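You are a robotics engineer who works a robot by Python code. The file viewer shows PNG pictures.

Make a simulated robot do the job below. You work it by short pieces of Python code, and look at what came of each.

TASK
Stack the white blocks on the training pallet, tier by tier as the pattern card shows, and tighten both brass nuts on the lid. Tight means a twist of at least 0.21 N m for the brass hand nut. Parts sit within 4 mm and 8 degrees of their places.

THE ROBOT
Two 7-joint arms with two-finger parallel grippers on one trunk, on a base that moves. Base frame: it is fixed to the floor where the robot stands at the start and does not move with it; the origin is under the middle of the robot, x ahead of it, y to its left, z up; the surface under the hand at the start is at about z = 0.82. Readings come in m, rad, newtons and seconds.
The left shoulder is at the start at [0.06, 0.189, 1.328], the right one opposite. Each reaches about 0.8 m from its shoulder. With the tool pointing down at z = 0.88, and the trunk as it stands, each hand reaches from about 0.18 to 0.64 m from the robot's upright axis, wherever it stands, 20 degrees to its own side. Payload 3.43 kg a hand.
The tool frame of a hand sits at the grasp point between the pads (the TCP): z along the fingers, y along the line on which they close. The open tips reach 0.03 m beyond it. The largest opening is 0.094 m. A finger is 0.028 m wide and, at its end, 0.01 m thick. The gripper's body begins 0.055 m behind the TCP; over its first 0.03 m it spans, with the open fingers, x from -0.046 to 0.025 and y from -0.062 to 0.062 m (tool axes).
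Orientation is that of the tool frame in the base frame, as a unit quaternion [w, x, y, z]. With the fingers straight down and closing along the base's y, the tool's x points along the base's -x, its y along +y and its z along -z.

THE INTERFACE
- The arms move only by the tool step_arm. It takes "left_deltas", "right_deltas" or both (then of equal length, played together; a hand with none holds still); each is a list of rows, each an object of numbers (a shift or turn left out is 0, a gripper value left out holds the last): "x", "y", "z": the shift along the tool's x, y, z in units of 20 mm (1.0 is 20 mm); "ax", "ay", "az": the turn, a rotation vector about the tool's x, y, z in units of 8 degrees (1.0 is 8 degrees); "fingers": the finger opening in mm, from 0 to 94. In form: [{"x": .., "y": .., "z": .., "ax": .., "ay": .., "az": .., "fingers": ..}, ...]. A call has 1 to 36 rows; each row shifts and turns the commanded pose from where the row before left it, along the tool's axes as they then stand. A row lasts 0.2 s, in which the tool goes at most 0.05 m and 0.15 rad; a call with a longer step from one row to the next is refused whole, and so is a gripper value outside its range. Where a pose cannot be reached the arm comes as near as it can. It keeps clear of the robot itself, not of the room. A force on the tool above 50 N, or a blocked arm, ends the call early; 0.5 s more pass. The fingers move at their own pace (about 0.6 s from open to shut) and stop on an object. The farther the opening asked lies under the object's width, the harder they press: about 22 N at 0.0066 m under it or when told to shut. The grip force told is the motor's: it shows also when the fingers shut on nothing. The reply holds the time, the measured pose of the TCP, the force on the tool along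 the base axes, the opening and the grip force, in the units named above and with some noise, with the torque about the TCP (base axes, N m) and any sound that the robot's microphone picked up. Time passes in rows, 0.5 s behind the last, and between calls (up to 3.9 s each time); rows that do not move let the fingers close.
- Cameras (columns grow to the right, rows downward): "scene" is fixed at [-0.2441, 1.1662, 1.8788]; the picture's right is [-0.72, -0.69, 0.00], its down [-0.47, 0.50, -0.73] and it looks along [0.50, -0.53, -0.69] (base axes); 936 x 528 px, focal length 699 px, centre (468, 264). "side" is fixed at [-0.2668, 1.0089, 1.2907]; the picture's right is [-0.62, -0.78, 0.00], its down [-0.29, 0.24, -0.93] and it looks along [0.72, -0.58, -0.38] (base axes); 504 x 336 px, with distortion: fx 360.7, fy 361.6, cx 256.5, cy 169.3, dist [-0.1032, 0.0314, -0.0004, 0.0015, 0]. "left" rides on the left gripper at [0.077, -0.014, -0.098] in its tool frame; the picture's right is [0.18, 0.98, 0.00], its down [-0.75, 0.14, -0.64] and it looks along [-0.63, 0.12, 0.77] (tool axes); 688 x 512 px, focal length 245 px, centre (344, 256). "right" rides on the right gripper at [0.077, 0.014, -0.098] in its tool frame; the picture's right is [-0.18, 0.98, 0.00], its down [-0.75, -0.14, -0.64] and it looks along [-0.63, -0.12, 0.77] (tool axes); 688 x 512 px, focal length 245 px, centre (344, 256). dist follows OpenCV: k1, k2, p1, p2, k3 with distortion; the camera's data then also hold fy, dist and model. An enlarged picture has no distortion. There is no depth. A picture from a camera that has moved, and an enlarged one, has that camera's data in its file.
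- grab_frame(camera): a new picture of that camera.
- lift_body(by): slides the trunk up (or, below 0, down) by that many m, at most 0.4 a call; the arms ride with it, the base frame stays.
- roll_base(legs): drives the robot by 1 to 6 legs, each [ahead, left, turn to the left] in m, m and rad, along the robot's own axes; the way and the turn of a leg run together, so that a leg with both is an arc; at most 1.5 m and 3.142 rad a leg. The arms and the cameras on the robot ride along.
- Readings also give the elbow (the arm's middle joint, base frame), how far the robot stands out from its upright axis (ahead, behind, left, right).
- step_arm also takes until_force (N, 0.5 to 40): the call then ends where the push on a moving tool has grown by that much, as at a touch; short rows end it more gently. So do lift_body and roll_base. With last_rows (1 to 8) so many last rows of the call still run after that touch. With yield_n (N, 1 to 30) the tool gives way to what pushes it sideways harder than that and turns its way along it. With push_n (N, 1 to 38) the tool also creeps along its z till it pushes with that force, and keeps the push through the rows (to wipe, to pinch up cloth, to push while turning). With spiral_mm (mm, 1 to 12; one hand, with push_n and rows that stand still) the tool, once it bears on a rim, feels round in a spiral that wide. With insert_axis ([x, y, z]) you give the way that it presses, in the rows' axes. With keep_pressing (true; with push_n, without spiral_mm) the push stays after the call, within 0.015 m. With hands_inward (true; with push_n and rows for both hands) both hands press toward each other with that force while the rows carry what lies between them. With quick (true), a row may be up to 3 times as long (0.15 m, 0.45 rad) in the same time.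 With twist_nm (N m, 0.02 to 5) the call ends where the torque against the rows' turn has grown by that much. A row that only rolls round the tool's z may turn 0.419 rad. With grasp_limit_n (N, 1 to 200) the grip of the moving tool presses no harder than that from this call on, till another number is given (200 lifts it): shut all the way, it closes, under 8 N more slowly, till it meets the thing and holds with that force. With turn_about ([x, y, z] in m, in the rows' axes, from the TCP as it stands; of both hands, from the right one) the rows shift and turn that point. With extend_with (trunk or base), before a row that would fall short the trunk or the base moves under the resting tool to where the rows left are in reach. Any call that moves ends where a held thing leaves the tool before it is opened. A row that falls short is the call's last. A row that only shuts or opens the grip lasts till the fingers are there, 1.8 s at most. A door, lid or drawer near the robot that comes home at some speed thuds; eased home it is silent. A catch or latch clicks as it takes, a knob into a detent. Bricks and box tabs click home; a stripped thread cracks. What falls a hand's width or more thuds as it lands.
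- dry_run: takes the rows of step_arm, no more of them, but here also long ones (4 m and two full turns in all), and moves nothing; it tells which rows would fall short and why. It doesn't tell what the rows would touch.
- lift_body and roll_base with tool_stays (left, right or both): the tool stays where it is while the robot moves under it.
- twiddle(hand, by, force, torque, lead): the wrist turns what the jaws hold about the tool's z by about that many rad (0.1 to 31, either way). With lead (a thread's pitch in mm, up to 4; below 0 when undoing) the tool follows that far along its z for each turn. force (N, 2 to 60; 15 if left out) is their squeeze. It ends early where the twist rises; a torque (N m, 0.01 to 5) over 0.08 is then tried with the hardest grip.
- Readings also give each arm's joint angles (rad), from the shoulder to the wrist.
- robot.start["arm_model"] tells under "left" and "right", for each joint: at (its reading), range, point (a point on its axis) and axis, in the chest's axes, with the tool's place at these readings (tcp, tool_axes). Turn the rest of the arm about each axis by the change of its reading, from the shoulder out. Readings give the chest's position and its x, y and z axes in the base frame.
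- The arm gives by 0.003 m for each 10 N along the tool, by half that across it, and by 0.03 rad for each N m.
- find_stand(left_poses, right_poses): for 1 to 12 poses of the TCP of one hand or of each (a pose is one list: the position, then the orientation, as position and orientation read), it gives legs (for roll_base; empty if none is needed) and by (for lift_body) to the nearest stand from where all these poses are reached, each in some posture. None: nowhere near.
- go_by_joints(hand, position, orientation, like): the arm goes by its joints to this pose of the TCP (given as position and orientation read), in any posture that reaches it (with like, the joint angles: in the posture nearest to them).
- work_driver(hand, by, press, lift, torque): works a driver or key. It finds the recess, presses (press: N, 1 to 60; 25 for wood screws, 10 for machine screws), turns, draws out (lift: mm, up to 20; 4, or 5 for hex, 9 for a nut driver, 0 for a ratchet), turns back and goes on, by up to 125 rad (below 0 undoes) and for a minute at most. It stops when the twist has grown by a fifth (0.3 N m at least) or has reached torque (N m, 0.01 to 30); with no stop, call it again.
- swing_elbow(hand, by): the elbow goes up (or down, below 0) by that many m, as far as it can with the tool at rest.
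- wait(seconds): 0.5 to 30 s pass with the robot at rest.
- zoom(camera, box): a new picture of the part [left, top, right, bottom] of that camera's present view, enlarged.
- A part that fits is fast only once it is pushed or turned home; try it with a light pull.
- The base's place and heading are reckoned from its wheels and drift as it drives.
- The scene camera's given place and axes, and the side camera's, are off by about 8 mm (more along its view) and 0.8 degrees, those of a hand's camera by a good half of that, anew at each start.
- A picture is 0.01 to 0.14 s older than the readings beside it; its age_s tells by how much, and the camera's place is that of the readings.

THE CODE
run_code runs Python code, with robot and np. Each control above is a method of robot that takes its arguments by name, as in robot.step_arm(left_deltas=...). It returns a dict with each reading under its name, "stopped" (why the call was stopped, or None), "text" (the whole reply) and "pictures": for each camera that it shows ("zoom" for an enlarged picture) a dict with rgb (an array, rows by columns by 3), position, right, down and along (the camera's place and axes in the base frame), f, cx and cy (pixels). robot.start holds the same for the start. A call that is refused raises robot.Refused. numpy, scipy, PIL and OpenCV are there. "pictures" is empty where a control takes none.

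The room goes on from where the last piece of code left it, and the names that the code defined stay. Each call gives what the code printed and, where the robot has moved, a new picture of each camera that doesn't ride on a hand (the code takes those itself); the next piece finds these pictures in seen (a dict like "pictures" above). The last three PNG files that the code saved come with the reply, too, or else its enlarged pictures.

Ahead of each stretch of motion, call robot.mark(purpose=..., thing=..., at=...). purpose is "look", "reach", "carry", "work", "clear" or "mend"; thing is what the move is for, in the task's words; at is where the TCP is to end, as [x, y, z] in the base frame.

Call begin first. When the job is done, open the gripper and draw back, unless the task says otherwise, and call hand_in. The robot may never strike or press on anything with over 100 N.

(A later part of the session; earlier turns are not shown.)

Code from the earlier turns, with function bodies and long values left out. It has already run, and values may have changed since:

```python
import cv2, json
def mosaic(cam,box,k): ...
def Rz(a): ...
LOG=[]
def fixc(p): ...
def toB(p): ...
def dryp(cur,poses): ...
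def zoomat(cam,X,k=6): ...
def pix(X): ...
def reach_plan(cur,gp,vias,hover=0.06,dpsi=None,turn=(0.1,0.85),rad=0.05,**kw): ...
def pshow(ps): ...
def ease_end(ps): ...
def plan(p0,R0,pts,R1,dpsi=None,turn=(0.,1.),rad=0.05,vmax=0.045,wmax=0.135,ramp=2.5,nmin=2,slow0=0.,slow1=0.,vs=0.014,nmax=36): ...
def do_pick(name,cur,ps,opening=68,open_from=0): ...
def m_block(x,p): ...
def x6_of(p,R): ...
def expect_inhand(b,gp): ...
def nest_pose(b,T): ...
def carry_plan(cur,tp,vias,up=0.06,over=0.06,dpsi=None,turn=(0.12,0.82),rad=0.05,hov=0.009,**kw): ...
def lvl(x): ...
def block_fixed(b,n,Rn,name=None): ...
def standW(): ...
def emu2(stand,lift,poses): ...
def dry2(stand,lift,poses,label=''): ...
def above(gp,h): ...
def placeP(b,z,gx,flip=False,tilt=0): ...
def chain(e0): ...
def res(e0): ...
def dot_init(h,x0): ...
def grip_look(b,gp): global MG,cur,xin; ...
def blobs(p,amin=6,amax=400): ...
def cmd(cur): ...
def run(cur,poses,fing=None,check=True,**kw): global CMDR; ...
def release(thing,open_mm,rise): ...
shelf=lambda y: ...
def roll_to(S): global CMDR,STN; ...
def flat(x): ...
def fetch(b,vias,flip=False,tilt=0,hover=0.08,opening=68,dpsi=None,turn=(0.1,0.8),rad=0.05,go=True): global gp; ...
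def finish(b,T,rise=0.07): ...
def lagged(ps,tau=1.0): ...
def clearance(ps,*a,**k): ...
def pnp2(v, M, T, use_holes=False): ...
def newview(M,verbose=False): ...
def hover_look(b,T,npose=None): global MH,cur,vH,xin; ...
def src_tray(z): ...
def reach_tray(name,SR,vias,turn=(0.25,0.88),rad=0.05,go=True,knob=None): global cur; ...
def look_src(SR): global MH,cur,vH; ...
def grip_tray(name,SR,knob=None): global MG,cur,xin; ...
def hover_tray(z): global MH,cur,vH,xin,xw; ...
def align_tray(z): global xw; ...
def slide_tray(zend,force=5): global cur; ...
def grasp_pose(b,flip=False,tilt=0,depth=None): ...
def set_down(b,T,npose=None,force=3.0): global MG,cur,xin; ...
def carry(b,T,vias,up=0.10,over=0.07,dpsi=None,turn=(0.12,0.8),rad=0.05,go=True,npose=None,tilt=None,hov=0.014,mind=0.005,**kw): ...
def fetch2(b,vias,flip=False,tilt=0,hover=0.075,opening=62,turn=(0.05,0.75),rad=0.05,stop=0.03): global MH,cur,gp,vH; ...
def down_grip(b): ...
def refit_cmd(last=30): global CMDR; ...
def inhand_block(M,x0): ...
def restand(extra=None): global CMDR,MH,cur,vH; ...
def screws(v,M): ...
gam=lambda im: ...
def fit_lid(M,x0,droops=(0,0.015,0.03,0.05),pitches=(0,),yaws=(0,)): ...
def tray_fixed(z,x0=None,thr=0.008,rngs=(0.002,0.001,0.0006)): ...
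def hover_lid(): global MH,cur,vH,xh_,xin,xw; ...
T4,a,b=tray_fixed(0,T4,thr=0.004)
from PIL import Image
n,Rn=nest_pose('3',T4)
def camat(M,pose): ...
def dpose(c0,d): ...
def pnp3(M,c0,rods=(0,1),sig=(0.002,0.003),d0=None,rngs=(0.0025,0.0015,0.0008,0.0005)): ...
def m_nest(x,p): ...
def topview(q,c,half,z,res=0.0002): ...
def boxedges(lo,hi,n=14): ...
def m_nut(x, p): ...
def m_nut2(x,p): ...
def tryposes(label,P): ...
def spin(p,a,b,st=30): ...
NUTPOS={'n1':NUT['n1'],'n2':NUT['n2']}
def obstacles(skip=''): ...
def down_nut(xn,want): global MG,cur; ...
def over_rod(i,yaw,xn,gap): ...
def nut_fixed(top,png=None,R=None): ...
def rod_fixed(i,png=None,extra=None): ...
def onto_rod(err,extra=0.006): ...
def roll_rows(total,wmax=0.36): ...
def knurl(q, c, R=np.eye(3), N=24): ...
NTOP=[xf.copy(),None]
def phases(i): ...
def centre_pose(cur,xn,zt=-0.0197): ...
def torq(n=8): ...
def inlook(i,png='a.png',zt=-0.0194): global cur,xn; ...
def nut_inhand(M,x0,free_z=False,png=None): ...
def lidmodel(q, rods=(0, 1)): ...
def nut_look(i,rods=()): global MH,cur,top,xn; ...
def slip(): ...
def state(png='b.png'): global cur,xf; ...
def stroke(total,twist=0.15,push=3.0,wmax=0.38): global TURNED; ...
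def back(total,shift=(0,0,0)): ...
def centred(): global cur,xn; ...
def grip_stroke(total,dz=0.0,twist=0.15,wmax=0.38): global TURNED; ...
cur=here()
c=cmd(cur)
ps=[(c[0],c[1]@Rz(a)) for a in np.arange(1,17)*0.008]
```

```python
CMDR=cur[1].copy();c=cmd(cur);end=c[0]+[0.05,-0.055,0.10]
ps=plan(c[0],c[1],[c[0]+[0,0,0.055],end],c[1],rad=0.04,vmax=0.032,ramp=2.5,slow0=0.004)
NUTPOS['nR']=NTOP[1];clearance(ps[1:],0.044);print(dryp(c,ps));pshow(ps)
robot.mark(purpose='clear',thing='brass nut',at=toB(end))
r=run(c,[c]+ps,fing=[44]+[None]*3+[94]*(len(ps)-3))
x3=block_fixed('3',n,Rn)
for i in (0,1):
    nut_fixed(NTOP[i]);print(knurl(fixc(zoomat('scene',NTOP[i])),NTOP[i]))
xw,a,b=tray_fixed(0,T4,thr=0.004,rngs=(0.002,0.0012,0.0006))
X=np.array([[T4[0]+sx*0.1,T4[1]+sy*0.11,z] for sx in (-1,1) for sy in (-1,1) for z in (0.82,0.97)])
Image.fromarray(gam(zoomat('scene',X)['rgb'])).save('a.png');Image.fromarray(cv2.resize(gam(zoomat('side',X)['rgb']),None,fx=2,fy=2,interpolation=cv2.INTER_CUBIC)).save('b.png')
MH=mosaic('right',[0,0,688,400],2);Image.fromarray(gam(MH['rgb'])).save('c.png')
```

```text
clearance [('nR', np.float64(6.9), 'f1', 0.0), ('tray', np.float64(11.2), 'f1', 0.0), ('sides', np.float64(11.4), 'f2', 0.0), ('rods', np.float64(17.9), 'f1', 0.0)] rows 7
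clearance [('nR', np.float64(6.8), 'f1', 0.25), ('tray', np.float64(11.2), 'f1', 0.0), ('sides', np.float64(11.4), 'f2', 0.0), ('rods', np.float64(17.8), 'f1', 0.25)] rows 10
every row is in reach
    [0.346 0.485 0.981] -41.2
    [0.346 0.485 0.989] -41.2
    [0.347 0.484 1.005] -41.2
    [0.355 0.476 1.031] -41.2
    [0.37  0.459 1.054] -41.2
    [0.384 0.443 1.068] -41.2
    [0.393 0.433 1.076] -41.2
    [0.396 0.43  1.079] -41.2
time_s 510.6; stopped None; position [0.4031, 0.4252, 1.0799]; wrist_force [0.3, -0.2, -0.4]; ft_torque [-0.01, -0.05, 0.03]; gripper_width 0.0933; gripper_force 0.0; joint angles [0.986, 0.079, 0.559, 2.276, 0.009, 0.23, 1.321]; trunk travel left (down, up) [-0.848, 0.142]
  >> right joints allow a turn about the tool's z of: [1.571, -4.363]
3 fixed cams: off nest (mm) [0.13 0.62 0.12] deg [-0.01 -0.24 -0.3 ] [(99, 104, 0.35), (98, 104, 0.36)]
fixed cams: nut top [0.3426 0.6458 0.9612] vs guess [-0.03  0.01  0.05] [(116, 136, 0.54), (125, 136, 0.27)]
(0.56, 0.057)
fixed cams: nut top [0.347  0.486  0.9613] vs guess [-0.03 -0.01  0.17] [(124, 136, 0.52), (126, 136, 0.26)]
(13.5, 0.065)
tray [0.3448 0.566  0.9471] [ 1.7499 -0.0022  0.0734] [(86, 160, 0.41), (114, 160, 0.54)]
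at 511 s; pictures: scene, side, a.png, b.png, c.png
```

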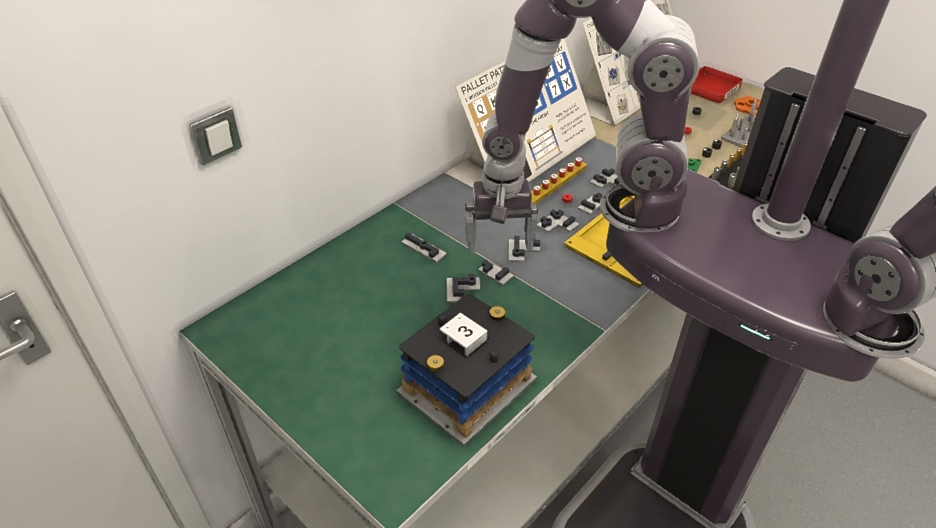

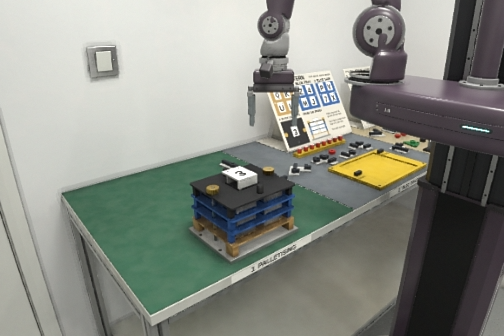

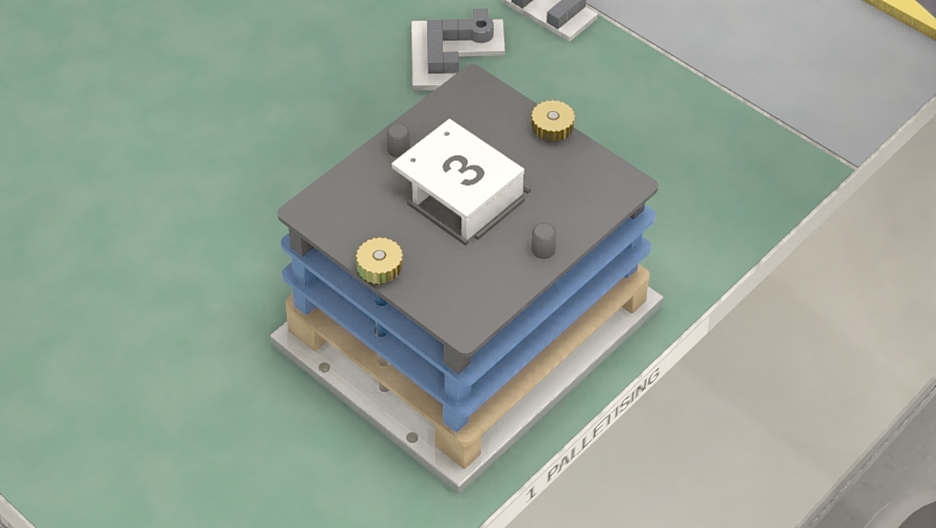

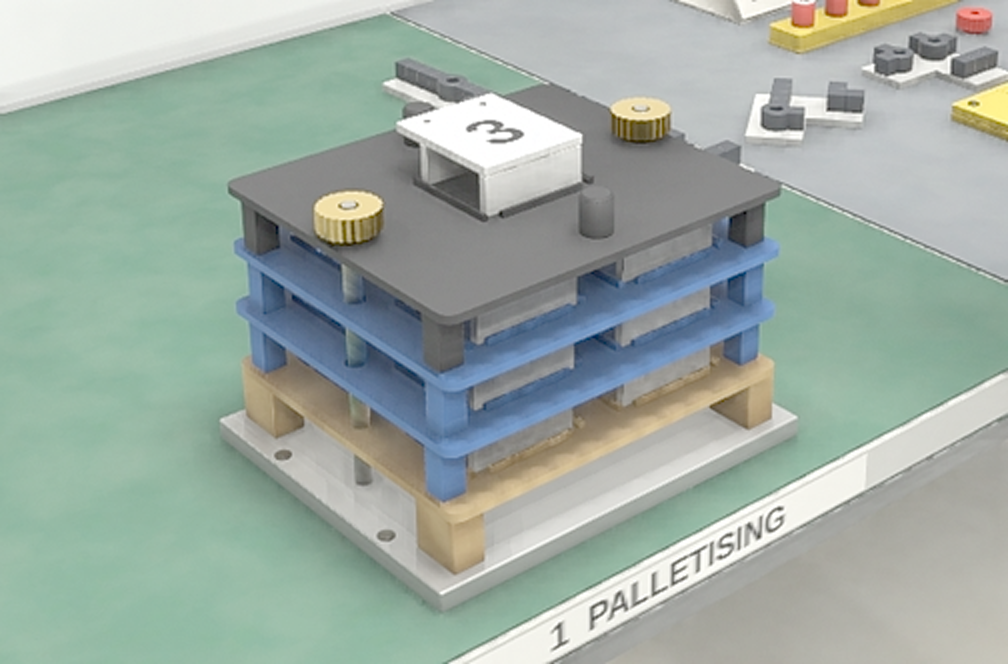

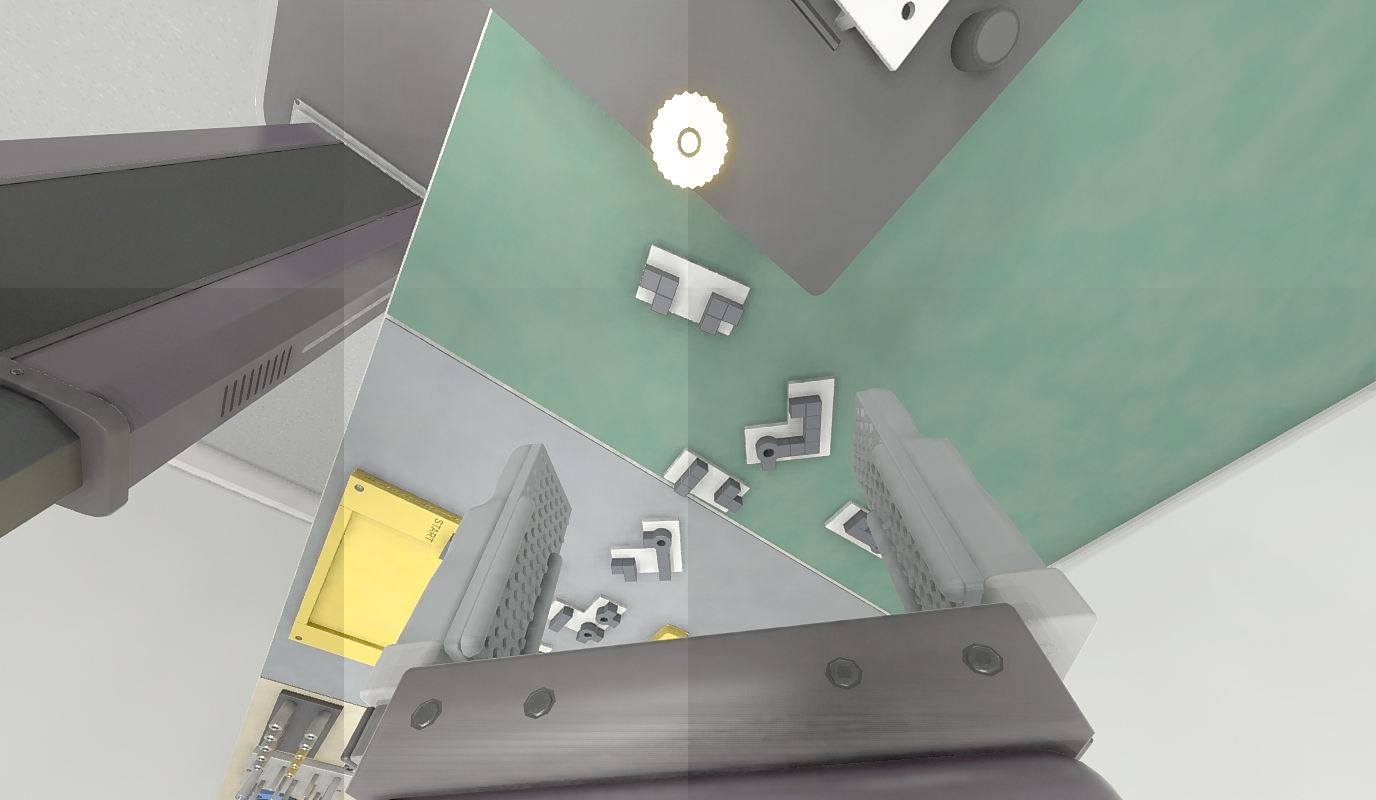

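```python
a=robot.start['pictures']['scene']['rgb'].astype(np.uint8);b=robot.grab_frame(camera='scene')['pictures']['scene']['rgb'].astype(np.uint8)
box=(slice(0,340),slice(380,860))
Image.fromarray(cv2.resize(np.hstack([a[box],b[box]]),None,fx=1.6,fy=1.6,interpolation=cv2.INTER_CUBIC)).save('a.png')
a=robot.start['pictures']['side']['rgb'].astype(np.uint8);b=robot.grab_frame(camera='side')['pictures']['side']['rgb'].astype(np.uint8)
Image.fromarray(cv2.resize(np.hstack([a,b]),None,fx=1.5,fy=1.5,interpolation=cv2.INTER_CUBIC)).save('b.png')
print([ (l['time_s'],l.get('heard')) for l in LOG if l.get('heard')])
```

```text
[(433.6, 'thud')]
at 511 s; pictures: a.png, b.png
```

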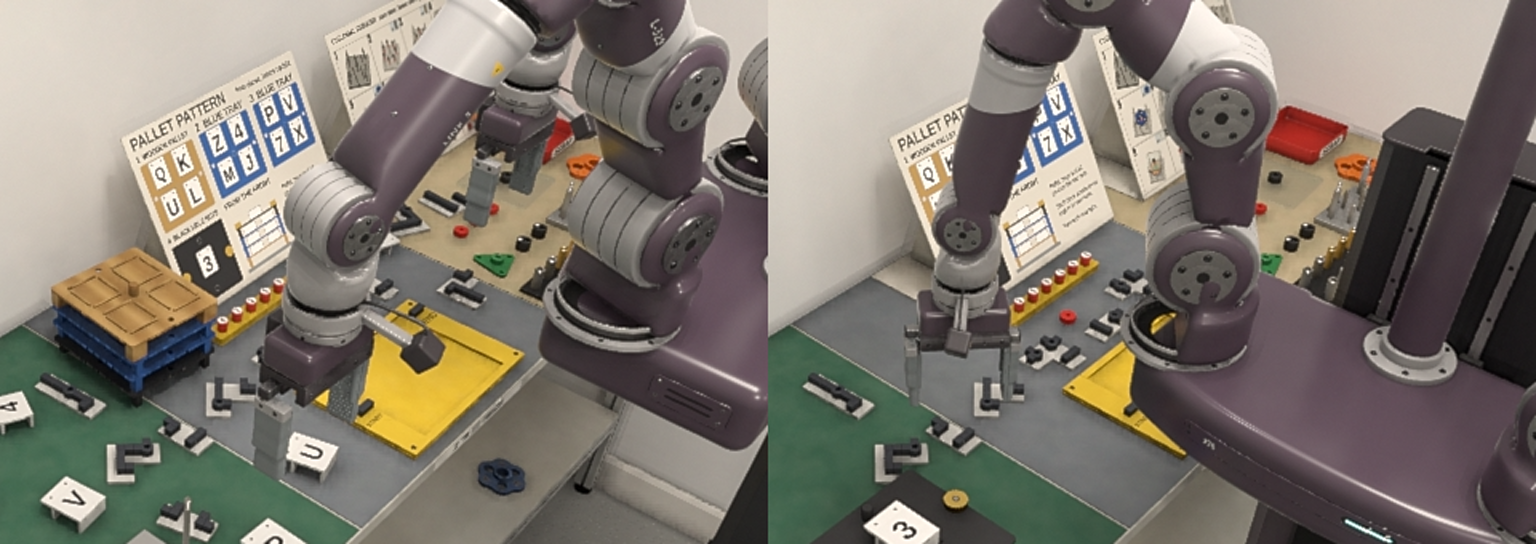

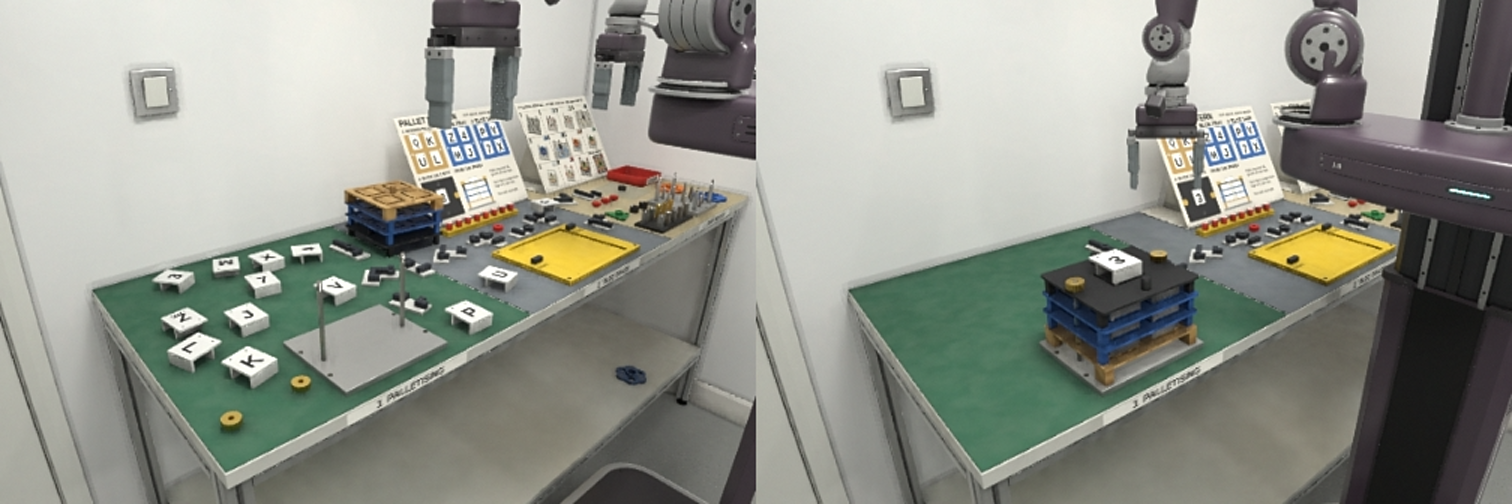

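Request:
hand_in()

```text
Handed in.
```

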